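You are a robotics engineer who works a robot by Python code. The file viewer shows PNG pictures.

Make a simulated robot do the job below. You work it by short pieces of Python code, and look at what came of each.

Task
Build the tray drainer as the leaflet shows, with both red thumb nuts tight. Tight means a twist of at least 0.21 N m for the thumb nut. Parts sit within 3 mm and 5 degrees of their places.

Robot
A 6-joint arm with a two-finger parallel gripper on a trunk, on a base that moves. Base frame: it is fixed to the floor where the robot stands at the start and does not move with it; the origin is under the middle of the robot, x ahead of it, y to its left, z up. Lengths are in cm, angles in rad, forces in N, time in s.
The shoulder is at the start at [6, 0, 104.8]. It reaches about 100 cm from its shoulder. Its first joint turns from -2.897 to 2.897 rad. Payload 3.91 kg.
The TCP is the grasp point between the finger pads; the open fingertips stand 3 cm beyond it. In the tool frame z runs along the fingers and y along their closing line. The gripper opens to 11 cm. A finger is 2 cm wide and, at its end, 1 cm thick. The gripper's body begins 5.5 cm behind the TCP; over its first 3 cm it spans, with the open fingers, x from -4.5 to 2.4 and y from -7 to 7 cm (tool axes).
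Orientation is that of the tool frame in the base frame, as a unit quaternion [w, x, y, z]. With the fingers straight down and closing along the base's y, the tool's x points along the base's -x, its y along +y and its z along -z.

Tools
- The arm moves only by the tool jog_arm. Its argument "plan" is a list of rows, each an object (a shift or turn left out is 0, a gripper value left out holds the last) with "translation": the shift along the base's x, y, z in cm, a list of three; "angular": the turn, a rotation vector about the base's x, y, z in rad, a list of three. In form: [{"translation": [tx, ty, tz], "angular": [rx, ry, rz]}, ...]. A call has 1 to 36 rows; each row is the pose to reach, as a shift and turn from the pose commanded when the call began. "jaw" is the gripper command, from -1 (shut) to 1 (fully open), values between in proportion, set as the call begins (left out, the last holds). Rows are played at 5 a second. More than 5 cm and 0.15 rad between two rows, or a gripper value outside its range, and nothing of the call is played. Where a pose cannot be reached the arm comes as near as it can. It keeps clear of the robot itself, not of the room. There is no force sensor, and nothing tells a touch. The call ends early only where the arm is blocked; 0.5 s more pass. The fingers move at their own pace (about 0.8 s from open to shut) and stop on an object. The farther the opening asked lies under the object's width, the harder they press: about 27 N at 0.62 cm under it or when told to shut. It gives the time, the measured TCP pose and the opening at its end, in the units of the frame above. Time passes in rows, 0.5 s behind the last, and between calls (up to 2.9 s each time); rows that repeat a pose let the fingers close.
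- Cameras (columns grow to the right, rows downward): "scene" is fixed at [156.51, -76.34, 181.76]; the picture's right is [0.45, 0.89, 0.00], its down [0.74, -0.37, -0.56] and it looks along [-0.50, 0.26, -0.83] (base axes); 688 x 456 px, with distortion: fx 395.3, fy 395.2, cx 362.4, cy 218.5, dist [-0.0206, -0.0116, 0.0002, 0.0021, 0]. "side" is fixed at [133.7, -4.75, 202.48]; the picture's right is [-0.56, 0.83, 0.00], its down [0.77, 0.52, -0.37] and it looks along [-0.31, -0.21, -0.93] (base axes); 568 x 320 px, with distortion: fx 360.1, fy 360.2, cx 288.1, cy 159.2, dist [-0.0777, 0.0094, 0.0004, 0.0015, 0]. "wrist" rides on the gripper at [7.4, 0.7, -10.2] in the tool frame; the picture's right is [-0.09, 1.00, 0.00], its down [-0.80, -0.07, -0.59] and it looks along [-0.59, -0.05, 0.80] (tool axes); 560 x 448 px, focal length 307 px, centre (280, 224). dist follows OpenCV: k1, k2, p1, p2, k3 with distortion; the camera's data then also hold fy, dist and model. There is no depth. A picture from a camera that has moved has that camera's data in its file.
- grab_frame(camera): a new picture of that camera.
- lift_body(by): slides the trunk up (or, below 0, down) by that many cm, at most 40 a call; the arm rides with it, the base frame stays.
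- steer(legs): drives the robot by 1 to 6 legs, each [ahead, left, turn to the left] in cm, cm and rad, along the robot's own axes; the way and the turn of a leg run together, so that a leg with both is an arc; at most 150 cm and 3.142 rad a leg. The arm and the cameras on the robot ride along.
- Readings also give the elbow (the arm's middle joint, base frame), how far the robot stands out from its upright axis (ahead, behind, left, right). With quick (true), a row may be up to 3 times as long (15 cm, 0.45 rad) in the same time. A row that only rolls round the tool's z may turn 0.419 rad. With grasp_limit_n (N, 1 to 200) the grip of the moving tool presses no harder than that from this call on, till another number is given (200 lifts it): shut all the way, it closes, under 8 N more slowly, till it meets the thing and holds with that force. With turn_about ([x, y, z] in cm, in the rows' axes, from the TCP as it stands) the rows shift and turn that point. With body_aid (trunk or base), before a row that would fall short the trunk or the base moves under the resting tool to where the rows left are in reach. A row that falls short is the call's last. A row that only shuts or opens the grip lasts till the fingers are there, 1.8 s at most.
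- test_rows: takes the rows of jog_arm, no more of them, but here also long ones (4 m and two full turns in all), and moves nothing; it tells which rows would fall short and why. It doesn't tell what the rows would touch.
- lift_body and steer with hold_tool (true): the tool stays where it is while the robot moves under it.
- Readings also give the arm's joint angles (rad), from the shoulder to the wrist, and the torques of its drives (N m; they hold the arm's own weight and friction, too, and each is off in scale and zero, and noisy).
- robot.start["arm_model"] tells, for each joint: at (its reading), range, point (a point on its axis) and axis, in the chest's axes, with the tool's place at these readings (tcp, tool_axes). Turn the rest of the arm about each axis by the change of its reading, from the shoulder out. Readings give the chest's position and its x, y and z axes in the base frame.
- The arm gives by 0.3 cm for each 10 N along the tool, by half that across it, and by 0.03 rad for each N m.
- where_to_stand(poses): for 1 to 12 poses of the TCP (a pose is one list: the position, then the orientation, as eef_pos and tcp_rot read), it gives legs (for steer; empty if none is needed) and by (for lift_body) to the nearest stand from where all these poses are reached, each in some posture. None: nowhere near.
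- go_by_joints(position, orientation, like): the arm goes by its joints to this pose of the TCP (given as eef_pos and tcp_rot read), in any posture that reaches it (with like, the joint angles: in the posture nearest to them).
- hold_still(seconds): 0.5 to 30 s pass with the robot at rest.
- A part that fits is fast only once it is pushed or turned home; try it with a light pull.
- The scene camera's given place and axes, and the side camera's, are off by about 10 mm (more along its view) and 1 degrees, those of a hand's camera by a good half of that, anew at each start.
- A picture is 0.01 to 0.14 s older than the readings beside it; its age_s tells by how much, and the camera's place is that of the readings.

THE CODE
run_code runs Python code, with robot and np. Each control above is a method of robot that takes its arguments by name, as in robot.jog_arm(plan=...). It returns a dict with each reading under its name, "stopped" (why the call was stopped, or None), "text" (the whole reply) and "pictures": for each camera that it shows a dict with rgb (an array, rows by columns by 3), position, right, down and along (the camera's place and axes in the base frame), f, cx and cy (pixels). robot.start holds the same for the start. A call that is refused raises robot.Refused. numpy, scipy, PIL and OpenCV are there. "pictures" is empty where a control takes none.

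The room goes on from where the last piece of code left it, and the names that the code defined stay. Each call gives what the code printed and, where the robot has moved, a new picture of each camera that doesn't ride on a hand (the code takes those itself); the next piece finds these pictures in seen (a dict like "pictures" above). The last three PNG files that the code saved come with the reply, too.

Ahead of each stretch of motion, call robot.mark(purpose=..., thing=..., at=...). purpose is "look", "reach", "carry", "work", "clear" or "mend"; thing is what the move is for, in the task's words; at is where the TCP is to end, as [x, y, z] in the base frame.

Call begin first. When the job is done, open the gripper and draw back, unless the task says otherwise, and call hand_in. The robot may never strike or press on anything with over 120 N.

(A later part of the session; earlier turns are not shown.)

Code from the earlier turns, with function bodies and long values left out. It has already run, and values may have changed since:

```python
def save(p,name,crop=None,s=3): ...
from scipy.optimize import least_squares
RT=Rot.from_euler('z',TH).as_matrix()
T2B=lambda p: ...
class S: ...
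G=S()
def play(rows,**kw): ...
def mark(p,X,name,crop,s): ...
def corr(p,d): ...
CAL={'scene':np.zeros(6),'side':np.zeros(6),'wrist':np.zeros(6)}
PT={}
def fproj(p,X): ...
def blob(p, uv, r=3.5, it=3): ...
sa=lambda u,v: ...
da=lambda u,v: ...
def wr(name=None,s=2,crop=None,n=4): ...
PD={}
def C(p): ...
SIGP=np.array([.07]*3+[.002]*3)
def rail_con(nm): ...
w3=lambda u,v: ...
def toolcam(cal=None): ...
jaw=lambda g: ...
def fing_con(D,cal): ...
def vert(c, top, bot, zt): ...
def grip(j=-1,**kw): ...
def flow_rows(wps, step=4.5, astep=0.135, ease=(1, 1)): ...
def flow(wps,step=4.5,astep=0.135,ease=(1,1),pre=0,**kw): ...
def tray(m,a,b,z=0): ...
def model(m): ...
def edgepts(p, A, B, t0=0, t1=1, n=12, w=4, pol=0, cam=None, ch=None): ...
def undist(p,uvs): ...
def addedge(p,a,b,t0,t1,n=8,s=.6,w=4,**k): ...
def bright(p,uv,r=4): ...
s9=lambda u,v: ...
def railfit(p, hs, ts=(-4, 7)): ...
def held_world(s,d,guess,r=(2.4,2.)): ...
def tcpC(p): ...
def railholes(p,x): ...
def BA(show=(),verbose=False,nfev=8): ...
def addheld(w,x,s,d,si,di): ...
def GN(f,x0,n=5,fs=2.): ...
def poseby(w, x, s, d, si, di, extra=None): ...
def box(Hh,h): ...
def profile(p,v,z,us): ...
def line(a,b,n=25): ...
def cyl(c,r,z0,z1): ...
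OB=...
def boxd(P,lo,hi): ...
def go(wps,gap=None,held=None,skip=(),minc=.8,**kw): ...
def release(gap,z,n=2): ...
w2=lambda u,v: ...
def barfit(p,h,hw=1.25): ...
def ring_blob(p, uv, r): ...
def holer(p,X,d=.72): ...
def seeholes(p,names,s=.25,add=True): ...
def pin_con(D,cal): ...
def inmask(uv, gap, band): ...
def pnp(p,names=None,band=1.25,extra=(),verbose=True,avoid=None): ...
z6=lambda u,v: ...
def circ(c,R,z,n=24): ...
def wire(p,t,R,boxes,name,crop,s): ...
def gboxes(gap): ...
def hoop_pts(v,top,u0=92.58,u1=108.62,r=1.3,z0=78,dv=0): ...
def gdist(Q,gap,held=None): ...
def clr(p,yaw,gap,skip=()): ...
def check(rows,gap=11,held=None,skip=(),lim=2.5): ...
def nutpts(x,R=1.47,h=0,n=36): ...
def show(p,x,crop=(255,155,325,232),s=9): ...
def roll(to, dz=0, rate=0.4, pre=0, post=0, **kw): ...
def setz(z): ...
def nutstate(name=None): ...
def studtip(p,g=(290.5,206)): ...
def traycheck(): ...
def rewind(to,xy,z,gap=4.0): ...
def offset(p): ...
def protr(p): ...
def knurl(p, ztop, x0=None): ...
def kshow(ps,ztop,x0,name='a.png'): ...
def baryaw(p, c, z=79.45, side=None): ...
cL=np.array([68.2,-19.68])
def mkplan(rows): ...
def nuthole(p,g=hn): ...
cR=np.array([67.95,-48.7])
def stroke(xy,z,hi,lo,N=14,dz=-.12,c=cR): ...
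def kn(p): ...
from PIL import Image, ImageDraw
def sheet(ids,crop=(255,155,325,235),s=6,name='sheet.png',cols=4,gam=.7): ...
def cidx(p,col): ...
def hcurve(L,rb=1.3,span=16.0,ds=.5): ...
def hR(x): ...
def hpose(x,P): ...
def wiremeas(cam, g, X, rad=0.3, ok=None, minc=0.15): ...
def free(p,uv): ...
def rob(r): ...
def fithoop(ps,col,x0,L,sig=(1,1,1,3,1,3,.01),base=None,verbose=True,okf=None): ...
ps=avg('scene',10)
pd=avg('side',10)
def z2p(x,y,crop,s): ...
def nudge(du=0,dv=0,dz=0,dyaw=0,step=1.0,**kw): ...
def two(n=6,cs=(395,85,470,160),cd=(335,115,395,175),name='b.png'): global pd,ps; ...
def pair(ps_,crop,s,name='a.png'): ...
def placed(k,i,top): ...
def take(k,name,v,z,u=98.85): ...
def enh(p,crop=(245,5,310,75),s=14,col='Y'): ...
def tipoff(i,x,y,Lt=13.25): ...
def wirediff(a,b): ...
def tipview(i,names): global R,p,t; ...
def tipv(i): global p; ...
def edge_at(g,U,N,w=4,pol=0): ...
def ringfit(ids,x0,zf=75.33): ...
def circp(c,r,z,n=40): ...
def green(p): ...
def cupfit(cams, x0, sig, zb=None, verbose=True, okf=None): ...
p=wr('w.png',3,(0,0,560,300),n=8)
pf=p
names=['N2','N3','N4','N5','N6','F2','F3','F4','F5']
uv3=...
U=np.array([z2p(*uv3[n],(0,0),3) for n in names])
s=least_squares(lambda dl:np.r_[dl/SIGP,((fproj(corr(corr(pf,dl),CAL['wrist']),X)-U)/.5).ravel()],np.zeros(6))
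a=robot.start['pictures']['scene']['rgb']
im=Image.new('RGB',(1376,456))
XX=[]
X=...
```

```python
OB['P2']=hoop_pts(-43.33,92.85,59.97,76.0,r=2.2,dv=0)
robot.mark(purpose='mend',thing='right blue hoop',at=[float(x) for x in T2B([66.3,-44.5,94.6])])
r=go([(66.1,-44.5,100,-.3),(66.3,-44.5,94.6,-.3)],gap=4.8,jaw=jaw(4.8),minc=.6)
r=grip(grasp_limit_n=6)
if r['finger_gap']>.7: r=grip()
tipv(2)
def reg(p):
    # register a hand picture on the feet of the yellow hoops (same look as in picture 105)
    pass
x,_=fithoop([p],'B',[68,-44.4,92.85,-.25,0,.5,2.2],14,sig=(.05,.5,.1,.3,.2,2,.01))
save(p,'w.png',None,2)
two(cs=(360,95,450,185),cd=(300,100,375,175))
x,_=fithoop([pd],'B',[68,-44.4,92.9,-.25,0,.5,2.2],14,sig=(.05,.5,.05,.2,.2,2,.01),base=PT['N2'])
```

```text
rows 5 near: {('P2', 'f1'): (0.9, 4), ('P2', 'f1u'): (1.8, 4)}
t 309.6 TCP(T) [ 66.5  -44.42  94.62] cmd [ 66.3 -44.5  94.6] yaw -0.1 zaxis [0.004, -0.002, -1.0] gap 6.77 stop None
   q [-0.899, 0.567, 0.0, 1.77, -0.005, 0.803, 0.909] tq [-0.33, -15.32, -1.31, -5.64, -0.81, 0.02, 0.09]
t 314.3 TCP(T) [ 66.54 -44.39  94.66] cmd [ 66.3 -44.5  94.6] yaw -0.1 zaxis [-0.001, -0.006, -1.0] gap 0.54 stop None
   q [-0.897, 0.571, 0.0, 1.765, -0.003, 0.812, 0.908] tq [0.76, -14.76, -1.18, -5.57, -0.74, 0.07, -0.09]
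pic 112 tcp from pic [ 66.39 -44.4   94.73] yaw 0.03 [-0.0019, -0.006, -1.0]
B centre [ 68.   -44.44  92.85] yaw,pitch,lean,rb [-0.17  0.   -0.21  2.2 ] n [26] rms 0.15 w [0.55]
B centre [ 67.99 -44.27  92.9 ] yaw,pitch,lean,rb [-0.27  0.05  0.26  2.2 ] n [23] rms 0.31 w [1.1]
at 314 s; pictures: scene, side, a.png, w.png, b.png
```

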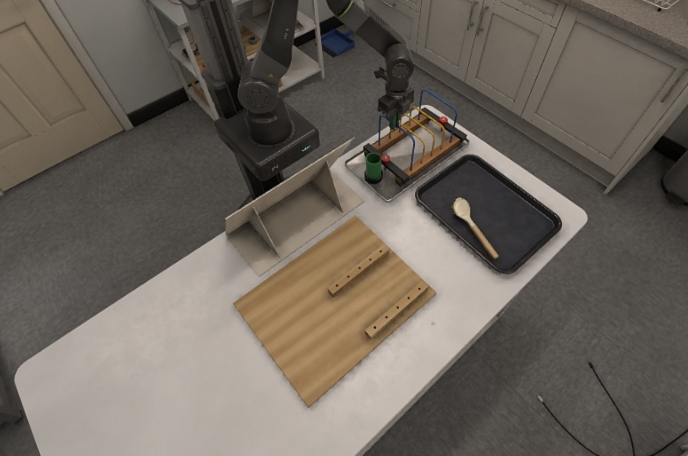

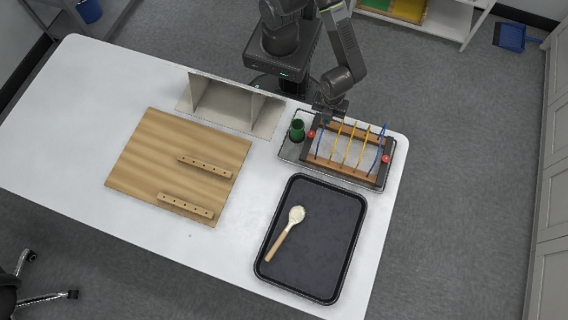

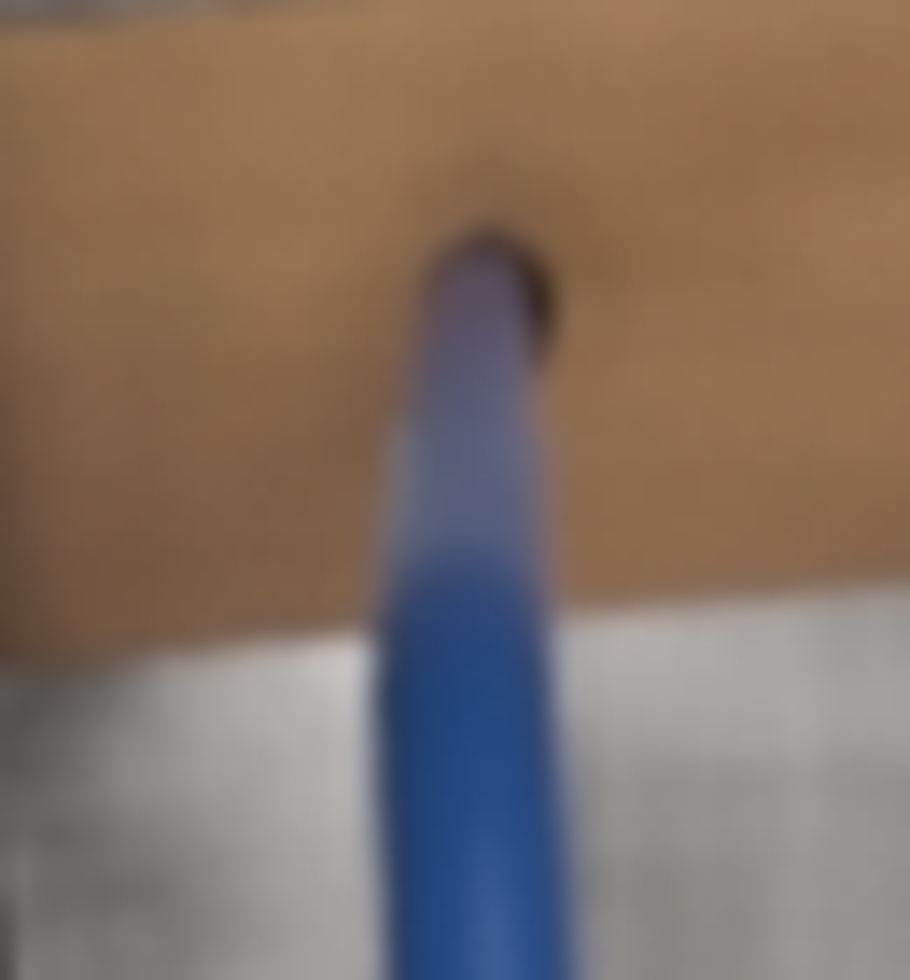

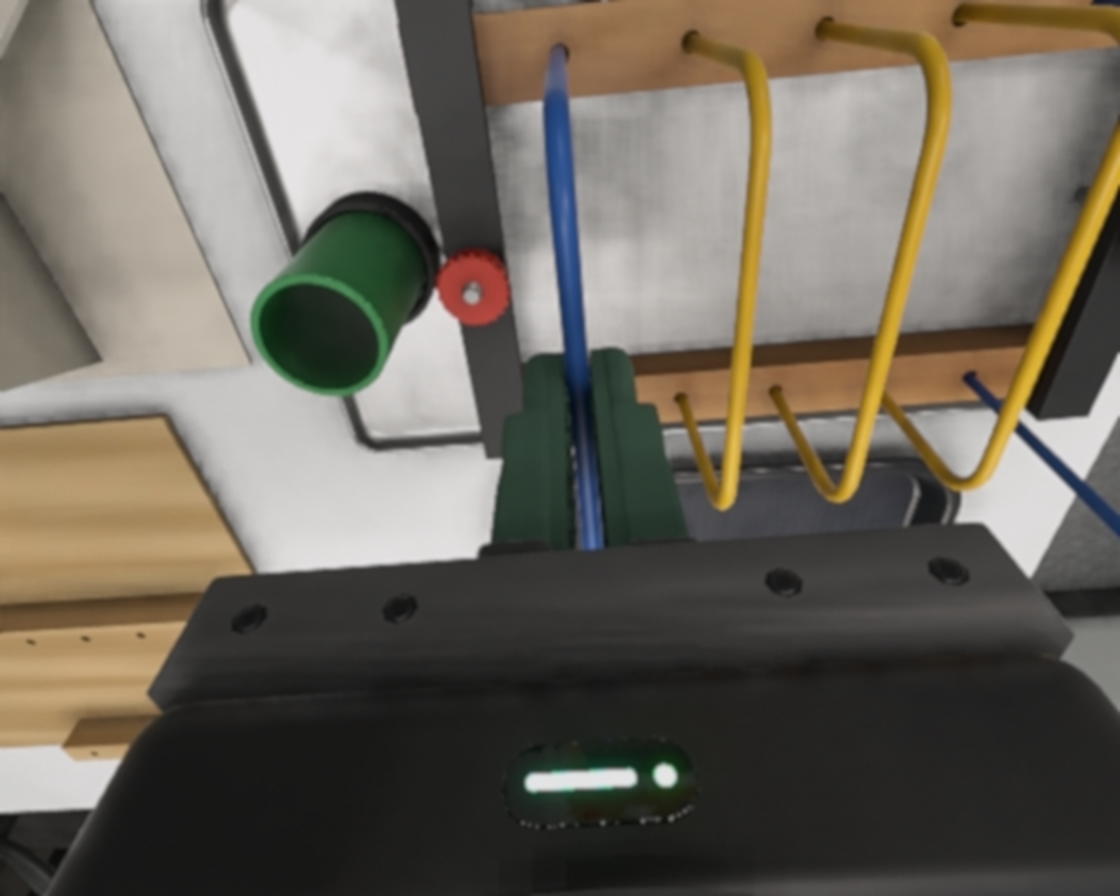

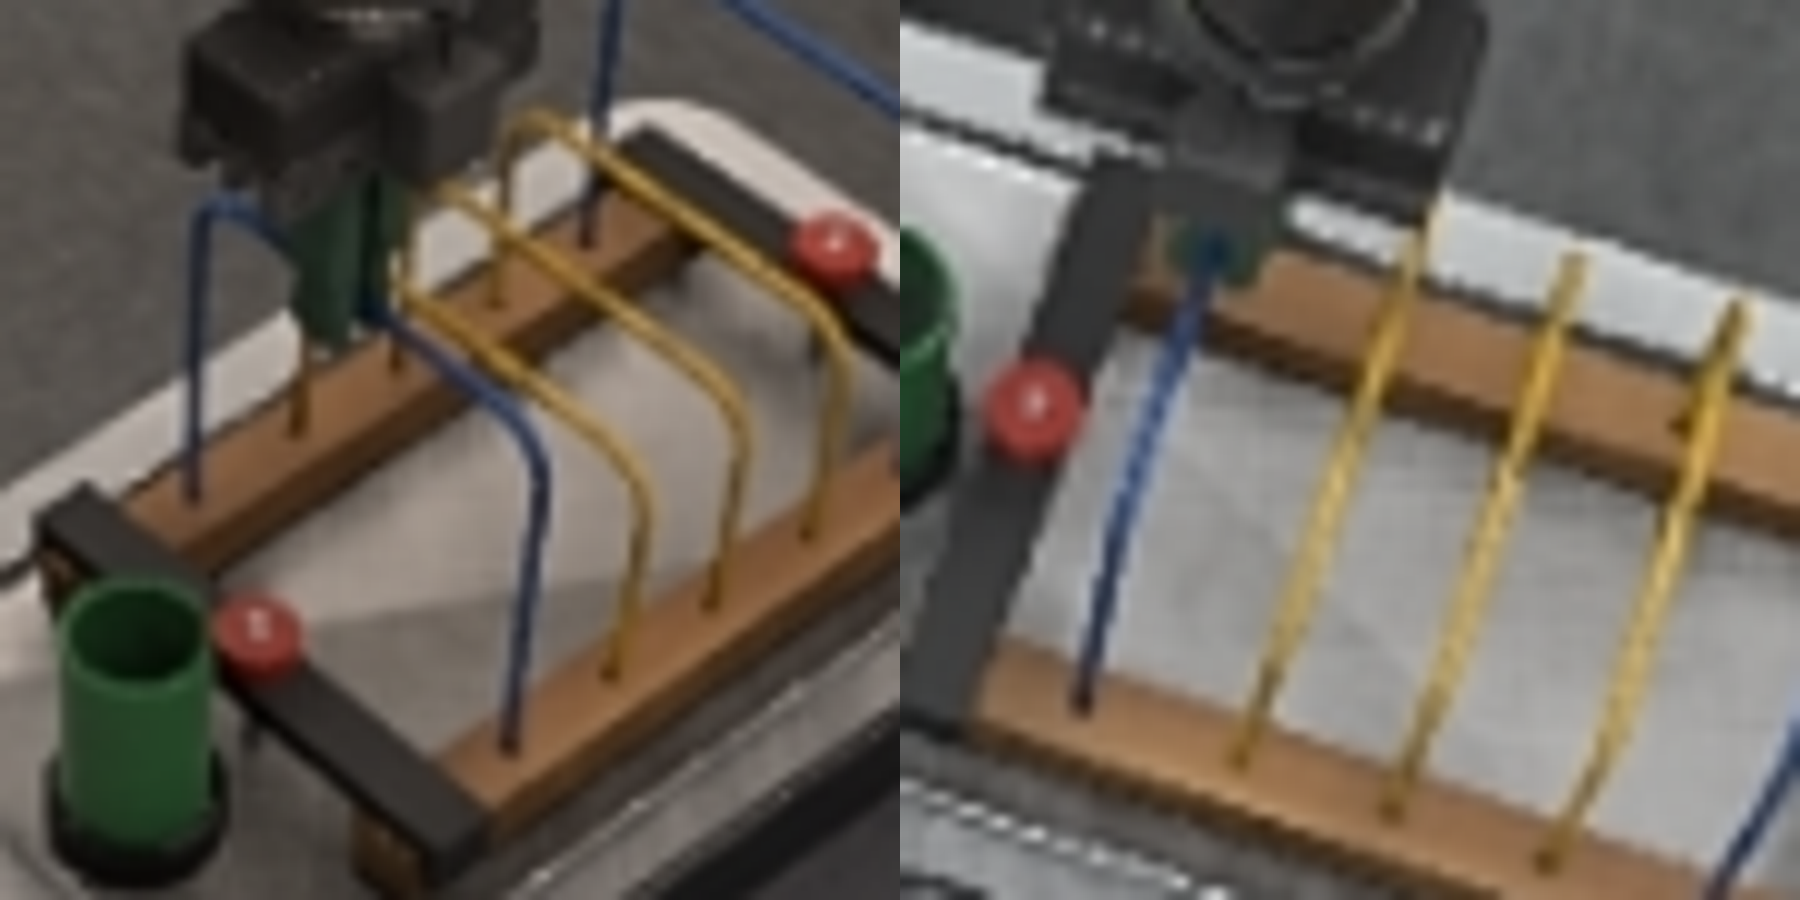

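```python
nudge(0,-.08,0)
robot.mark(purpose='clear',thing='right blue hoop',at=[float(x) for x in T2B([65,-45,110])])
r=grip(jaw(3.0))
tipv(2);save(p,'w.png',None,2)
two(cs=(360,95,450,185),cd=(300,100,375,175))
x,_=fithoop([pd],'B',[68,-44.3,92.9,-.25,0,.5,2.2],14,sig=(.05,.5,.05,.2,.2,2,.01),base=PT['N2'])
```

```text
t 314.8 TCP(T) [ 66.56 -44.56  94.63] cmd [ 66.3  -44.58  94.6 ] yaw -0.1 zaxis [-0.001, -0.006, -1.0] gap 0.55 stop None
   q [-0.897, 0.569, 0.0, 1.766, -0.003, 0.81, 0.906] tq [0.4, -15.54, -0.82, -4.56, -0.63, 0.03, 0.1]
t 315.6 TCP(T) [ 66.63 -44.46  94.62] cmd [ 66.3  -44.58  94.6 ] yaw -0.1 zaxis [0.001, -0.006, -1.0] gap 3.07 stop None
   q [-0.897, 0.569, 0.0, 1.766, -0.005, 0.808, 0.908] tq [0.46, -15.9, -1.01, -5.61, -0.71, 0.02, -0.04]
pic 113 tcp from pic [ 66.54 -44.42  94.52] yaw -0.04 [-0.0035, -0.0058, -1.0]
B centre [ 67.99 -43.15  92.9 ] yaw,pitch,lean,rb [-0.23  0.04 -4.1   2.2 ] n [25] rms 0.43 w [1.09]
at 316 s; pictures: scene, side, a.png, w.png, b.png
```

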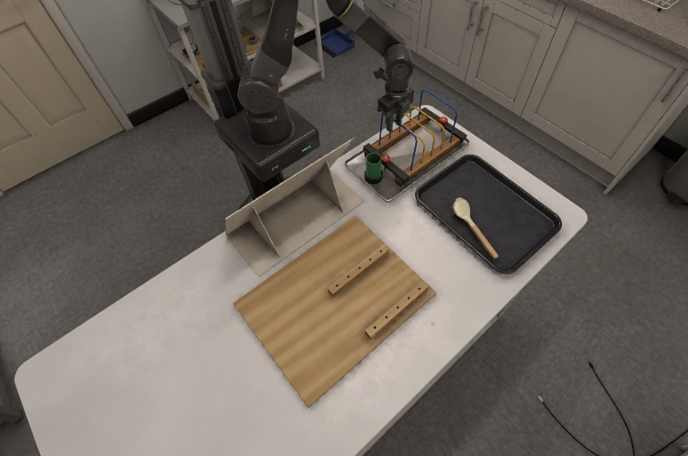

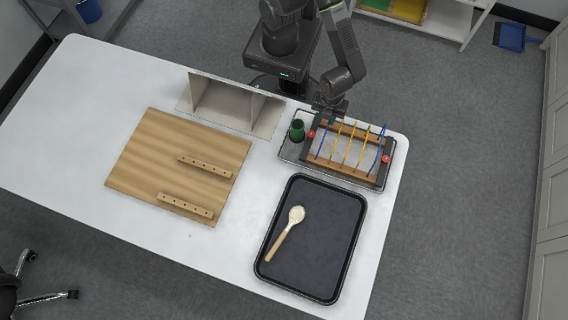

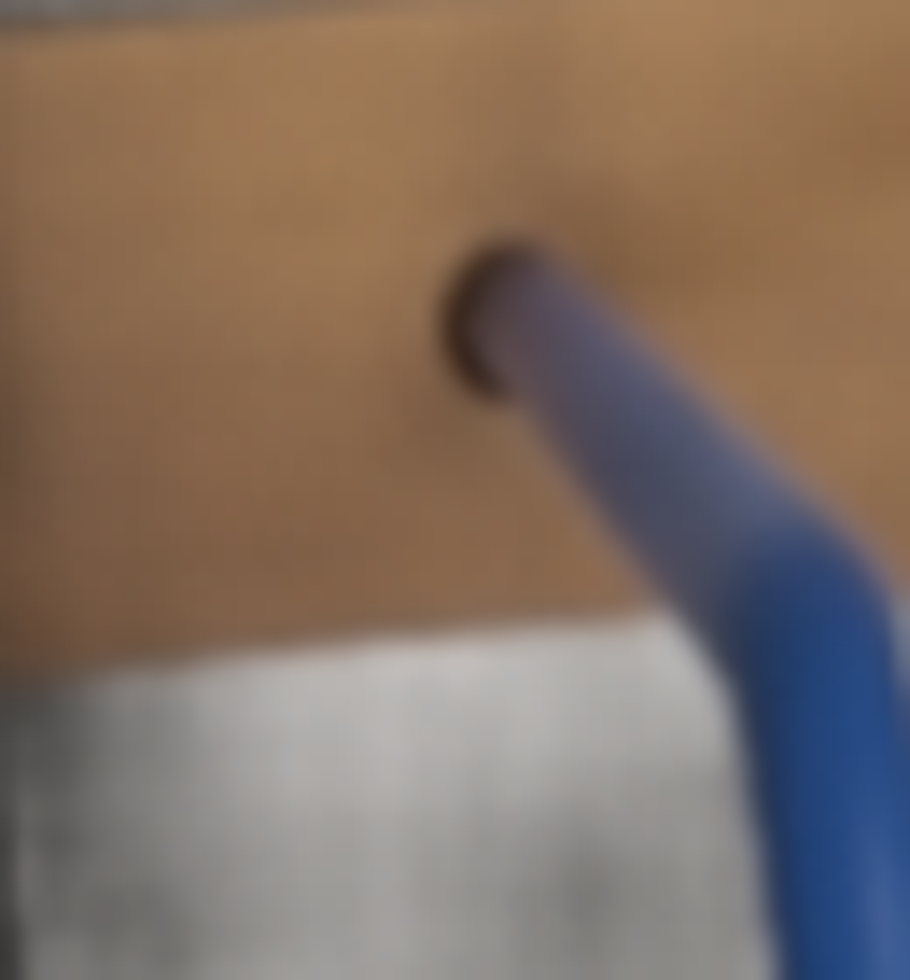

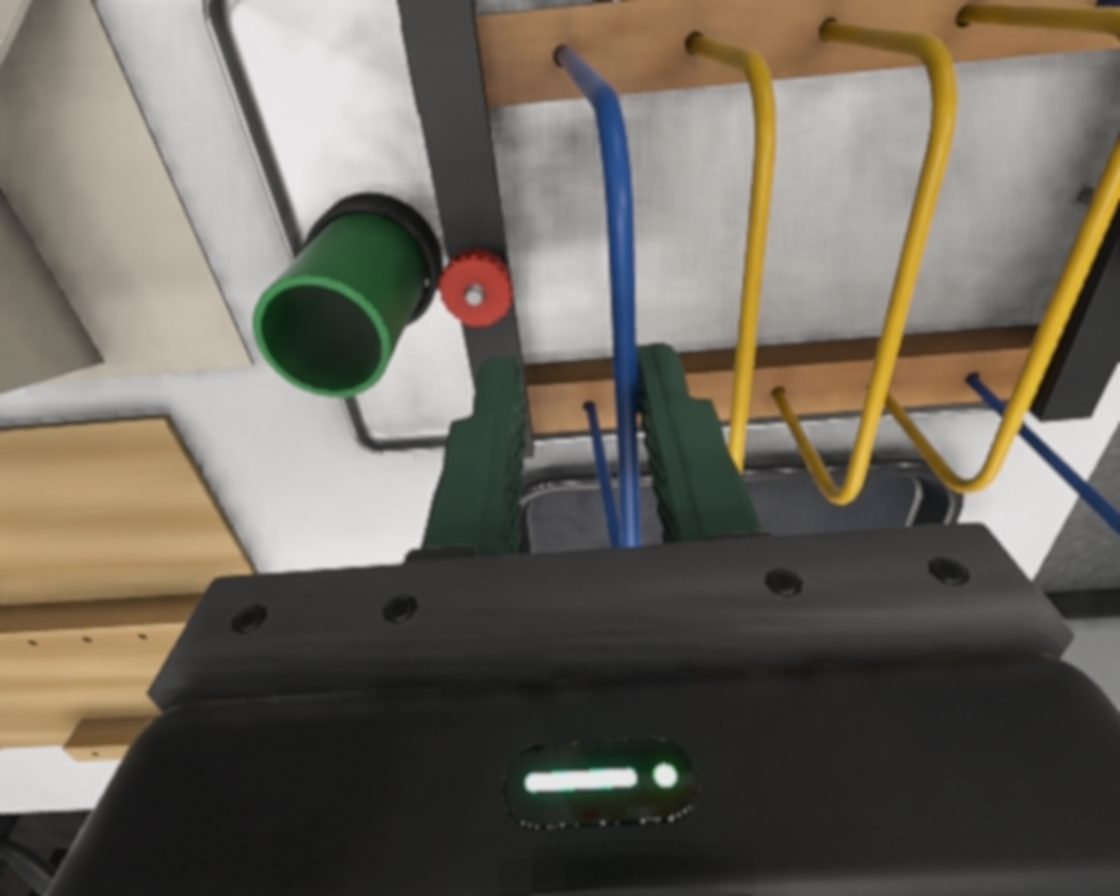

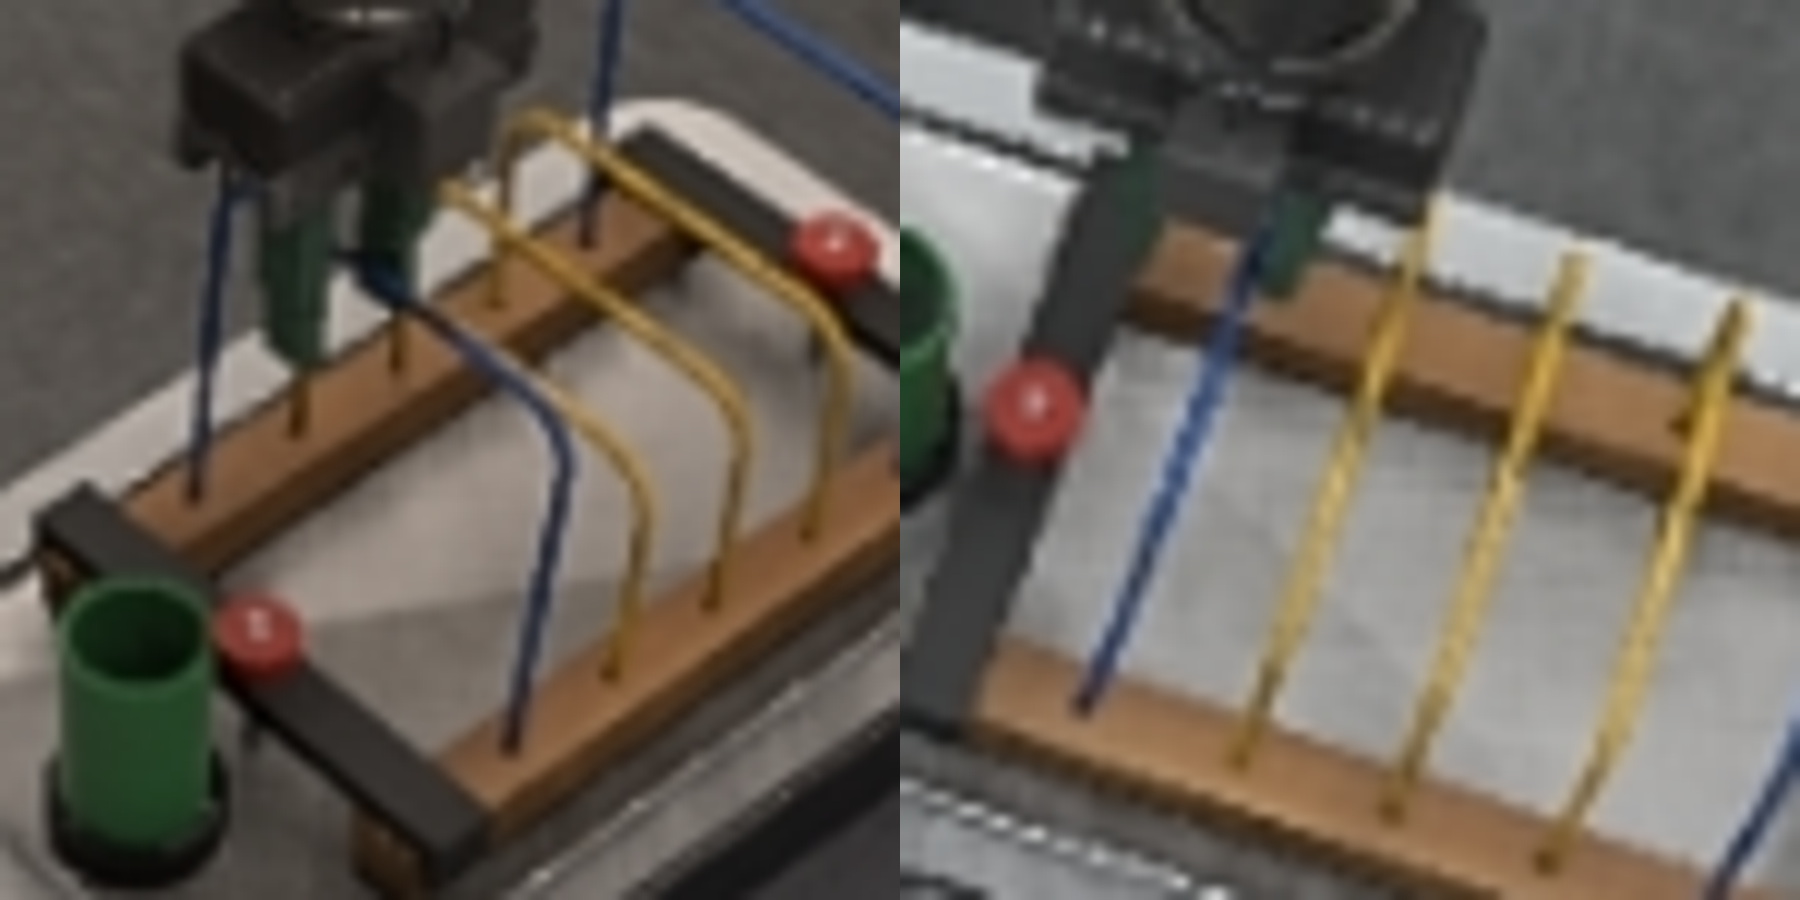

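```python
robot.mark(purpose='mend',thing='right blue hoop',at=[float(x) for x in T2B([66.3,-45.75,94.6])])
rows=[(G.p+RT@np.array([0,-d,0]),G.R) for d in(.15,.35,.55,.75,.9,1.02,1.1,1.16)]
r=play(rows)
tipv(2);save(p,'w.png',None,2)
two(cs=(360,95,450,185),cd=(300,100,375,175))
def lean2(p):
    x,_=fithoop([pd],'B',[68,-44.3,92.9,-.25,0,.5,2.2],14,sig=(.05,.5,.05,.2,.2,2,.01),base=PT['N2'])
    x,_=fithoop([ps],'B',[68,-44.3,92.9,-.25,0,.5,2.2],14,sig=(.05,.5,.05,.2,.2,2,.01),base=PT['N2'])
    x,_=fithoop([p],'B',[68,-44.3,92.9,-.25,0,.5,2.2],14,sig=(.05,.5,.05,.2,.2,2,.01))
lean2(p)
```

```text
t 317.5 TCP(T) [ 66.47 -45.54  94.53] cmd [ 66.3  -45.74  94.6 ] yaw -0.1 zaxis [0.001, -0.006, -1.0] gap 3.07 stop None
   q [-0.881, 0.557, 0.0, 1.792, -0.005, 0.796, 0.892] tq [0.73, -16.0, -0.96, -4.89, -0.72, 0.08, 0.01]
pic 114 tcp from pic [ 66.38 -45.55  94.61] yaw -0.07 [0.001, -0.0064, -1.0]
B centre [ 67.99 -44.7   92.9 ] yaw,pitch,lean,rb [-0.28  0.05  1.91  2.2 ] n [20] rms 0.37 w [1.02]
B centre [ 67.97 -44.72  92.91] yaw,pitch,lean,rb [-0.24  0.02  2.01  2.2 ] n [67] rms 0.31 w [1.05]
B centre [ 68.   -44.77  92.9 ] yaw,pitch,lean,rb [ 0.06 -0.02  2.05  2.2 ] n [60] rms 0.26 w [0.57]
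at 318 s; pictures: scene, side, a.png, w.png, b.png
```

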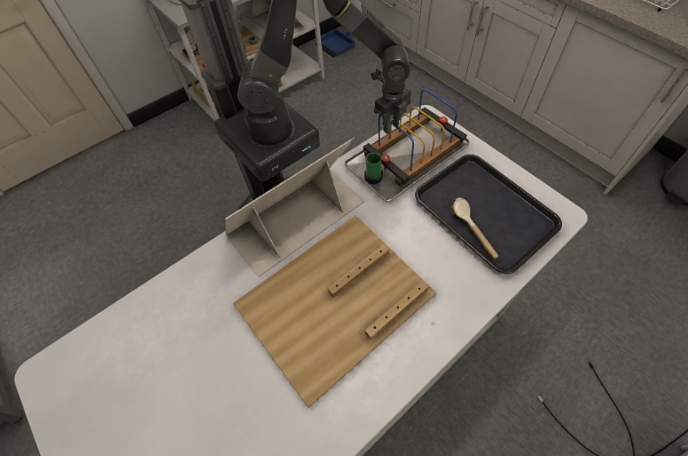

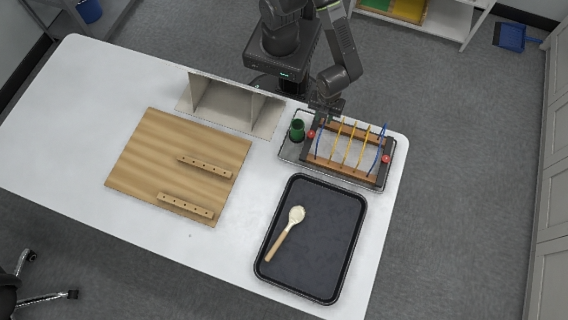

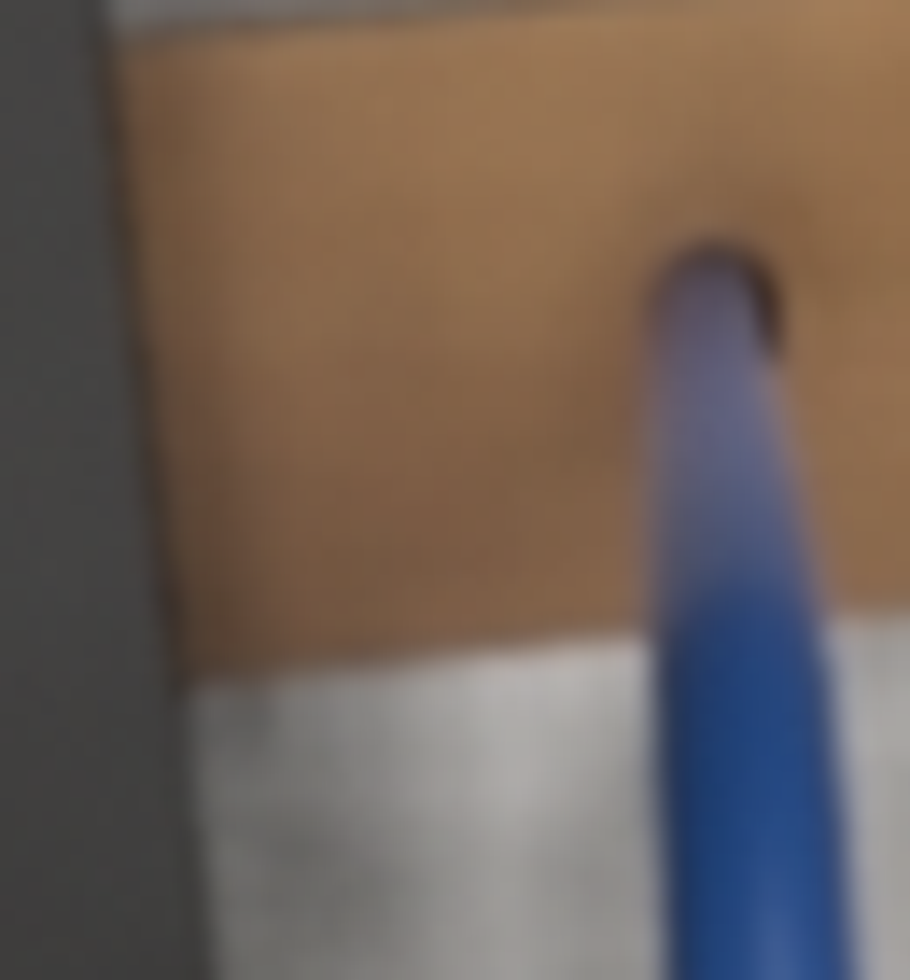

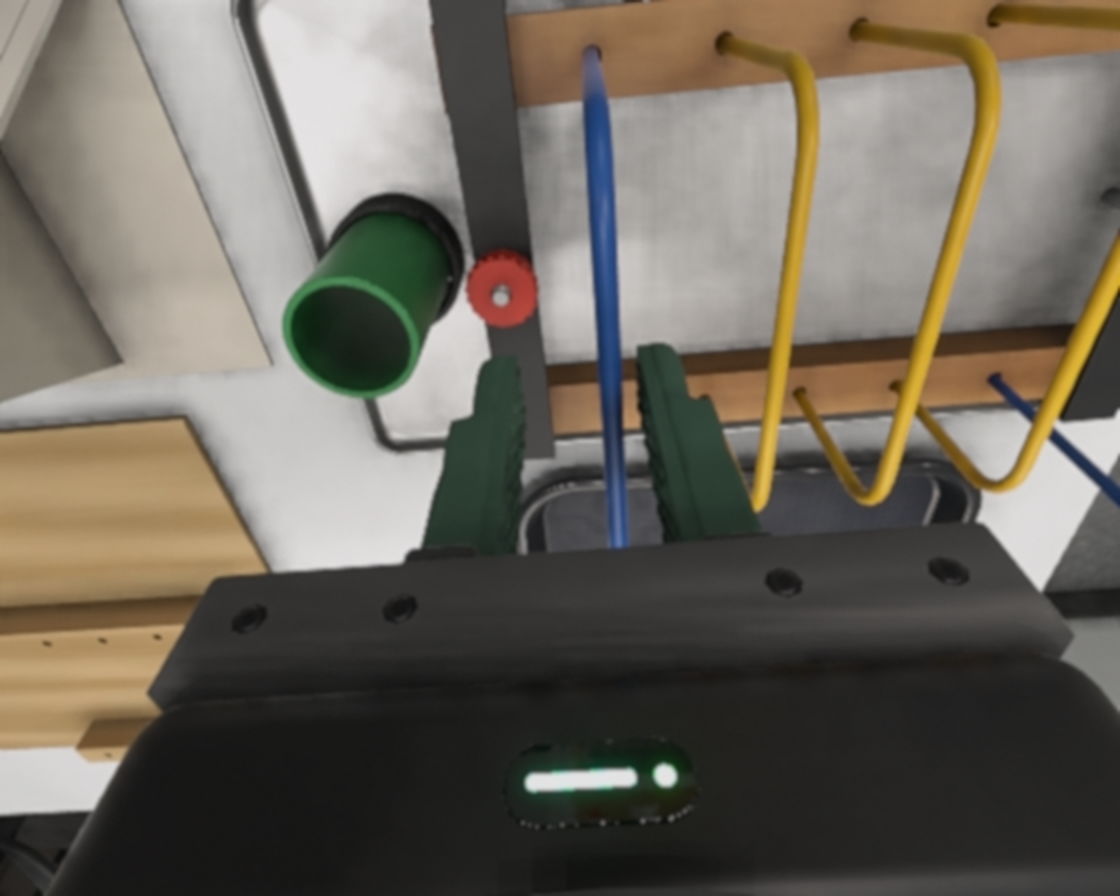

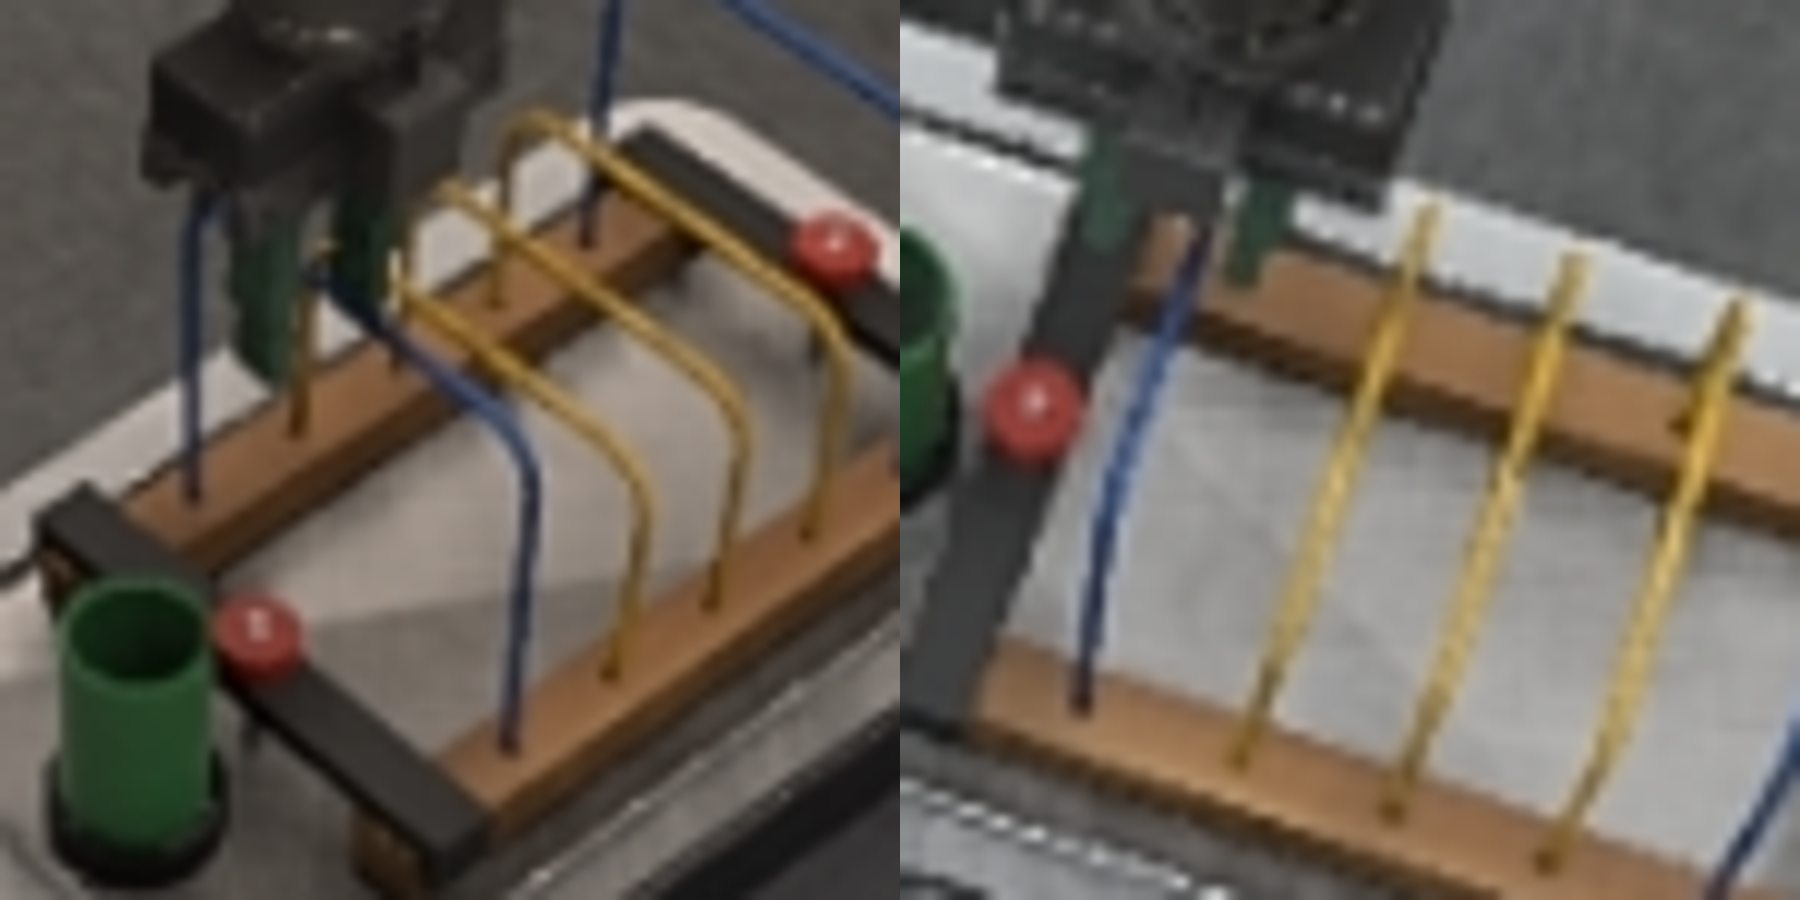

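```python
OB['P2']=hoop_pts(-44.72,92.85,59.97,76.0,r=2.2,dv=0)
robot.mark(purpose='clear',thing='right blue hoop',at=[float(x) for x in T2B([65,-45,110])])
r=go([(66.3,-45.55,99,-.3),(65,-45,110,-.3)],gap=6,jaw=1,pre=1,minc=.5,grasp_limit_n=200)
p=wr('w.png',3,(0,0,560,300),n=8)
two(n=10,cs=(340,75,480,215),cd=(270,85,405,220))
for i,col,top,l0 in((2,'B',92.9,2),(3,'Y',87.9,-1.5),(4,'Y',87.9,0),(5,'Y',87.9,0),(6,'B',92.9,1)):
    c=(PT['N%d'%i]+PT['F%d'%i])/2
    x,X=fithoop([p,pd],col,[c[0],c[1]-np.radians(l0)*(top-77),top,-.25,0,l0,2.2],top-78.8,sig=(.05,.5,.3,.3,.5,2,.01),base=PT['N%d'%i],verbose=False)
    print(i,'top off',np.round(x[:2]-c[:2],2),'z %.2f'%x[2],'yaw,pitch,lean',np.round(x[3:6],2))
baryaw(p,cR);baryaw(p,cL)
```

```text
rows 5 near: {('P2', 'f1'): (1.7, 0)}
t 319.8 TCP(T) [ 65.23 -45.06 110.08] cmd [ 65. -45. 110.] yaw -0.1 zaxis [0.006, -0.001, -1.0] gap 11.0 stop None
   q [-0.916, 0.293, 0.0, 1.618, -0.005, 1.229, 0.925] tq [0.48, -11.86, -0.88, -8.21, -0.89, 0.07, 0.12]
pic 115 tcp from pic [ 65.07 -44.87 110.14] yaw -0.06 [0.0036, -0.0027, -1.0]
2 top off [-0.   -0.42] z 92.92 yaw,pitch,lean [-0.55  0.05  1.36]
3 top off [-0.02  0.41] z 87.89 yaw,pitch,lean [-0.13  0.02 -2.34]
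4 top off [-0.01  0.02] z 88.09 yaw,pitch,lean [-0.1   0.08  0.04]
5 top off [-0.02  0.04] z 88.12 yaw,pitch,lean [-0.17  0.03 -0.15]
6 top off [-0.02 -0.23] z 92.99 yaw,pitch,lean [0.06 0.02 1.08]
bar yaw -0.3 shift 0.19
bar yaw 1.2 shift 0.07
at 320 s; pictures: scene, side, w.png, b.png
```

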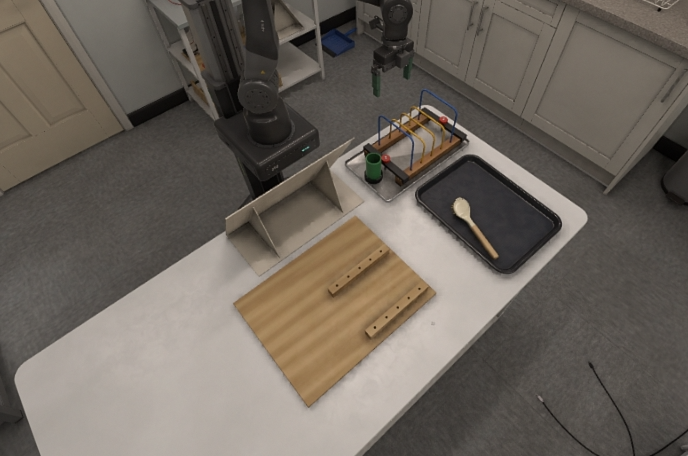

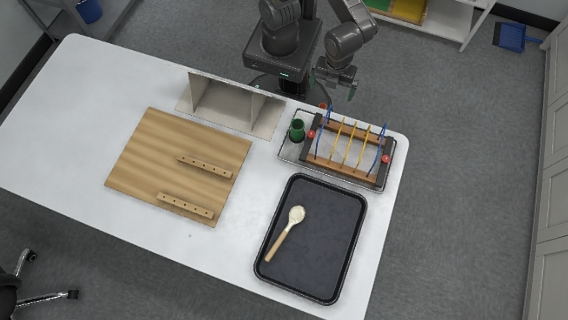

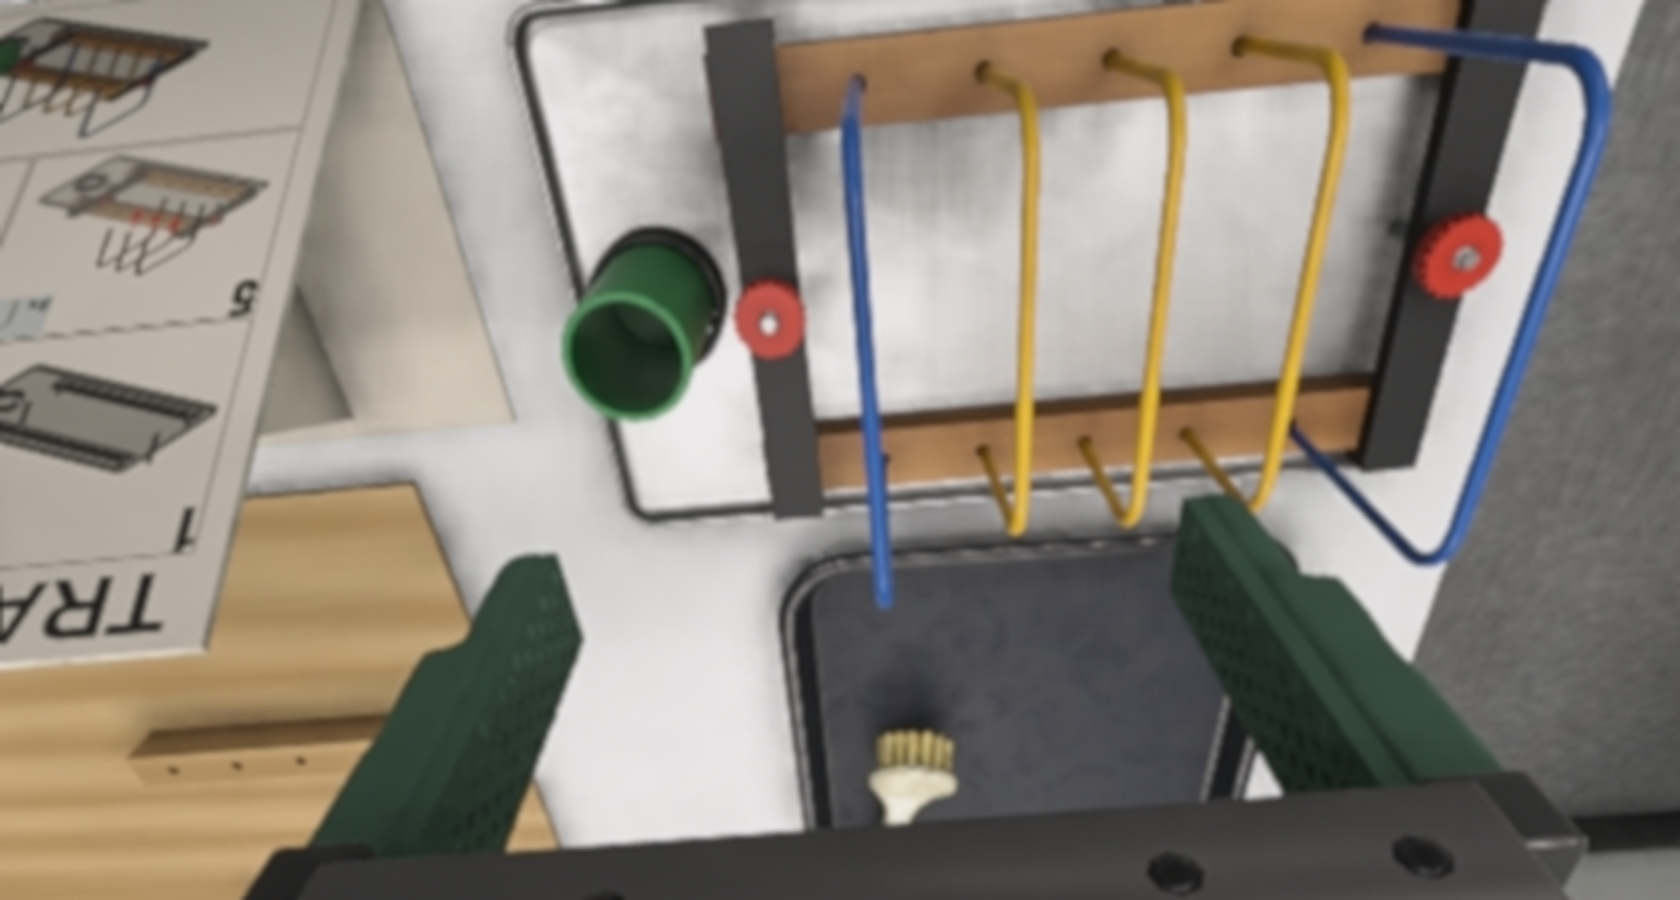

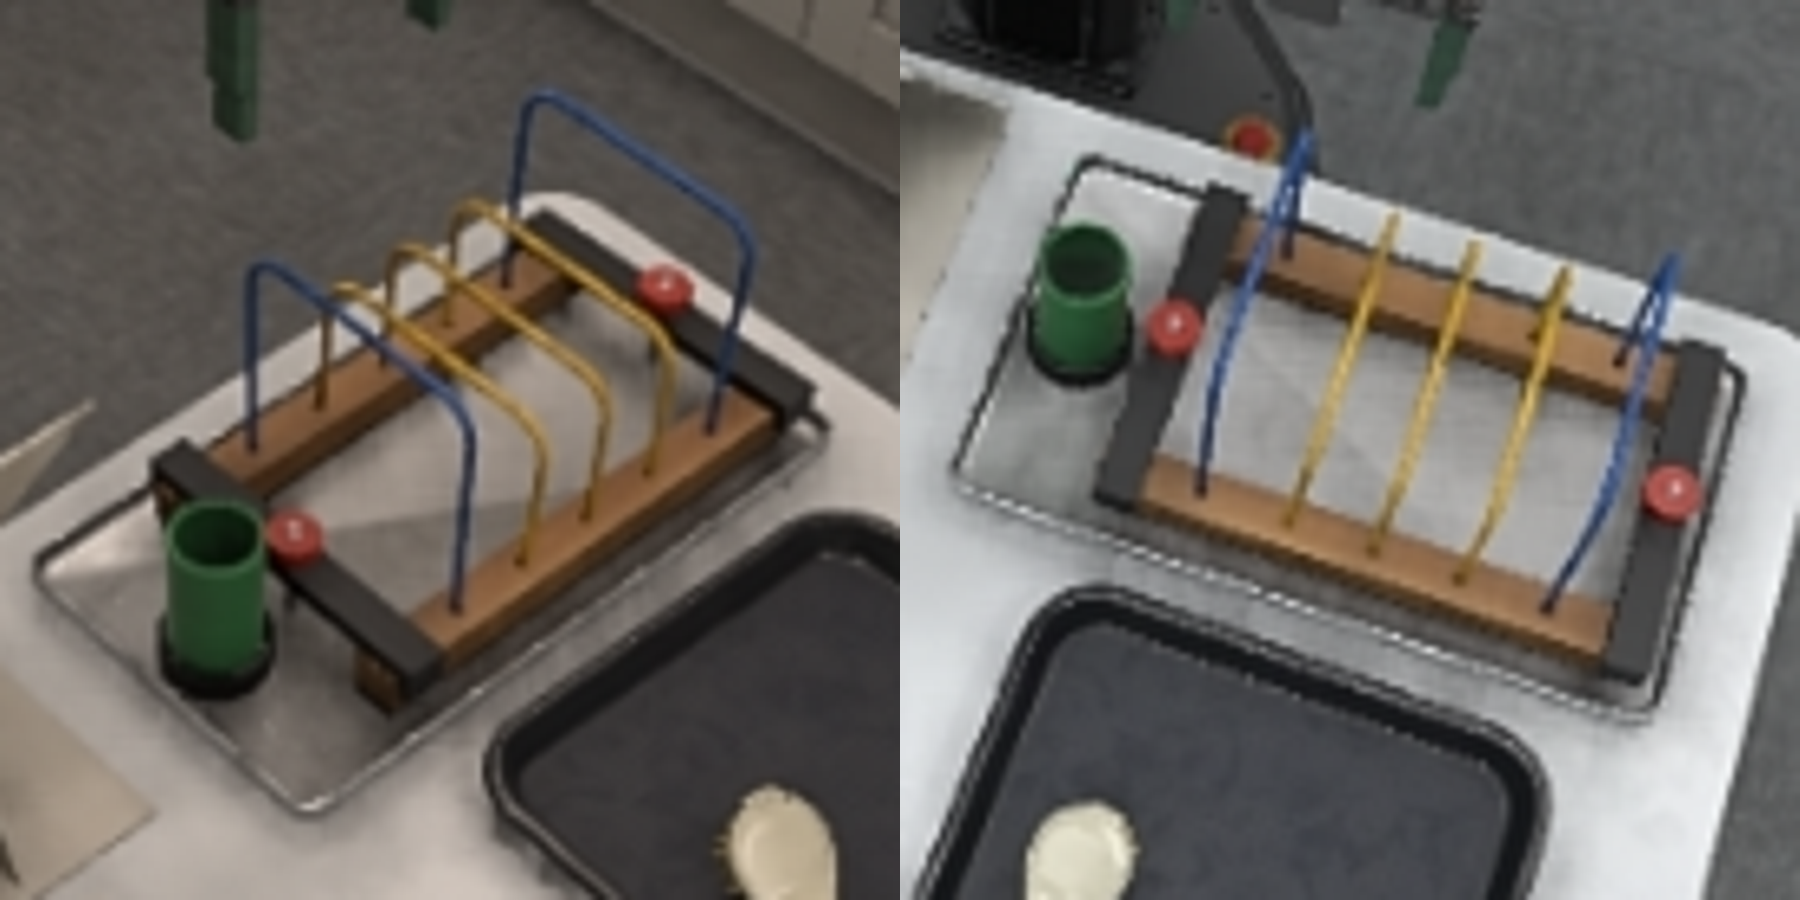

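Request:
hand_in()

```text
Handed in.
```

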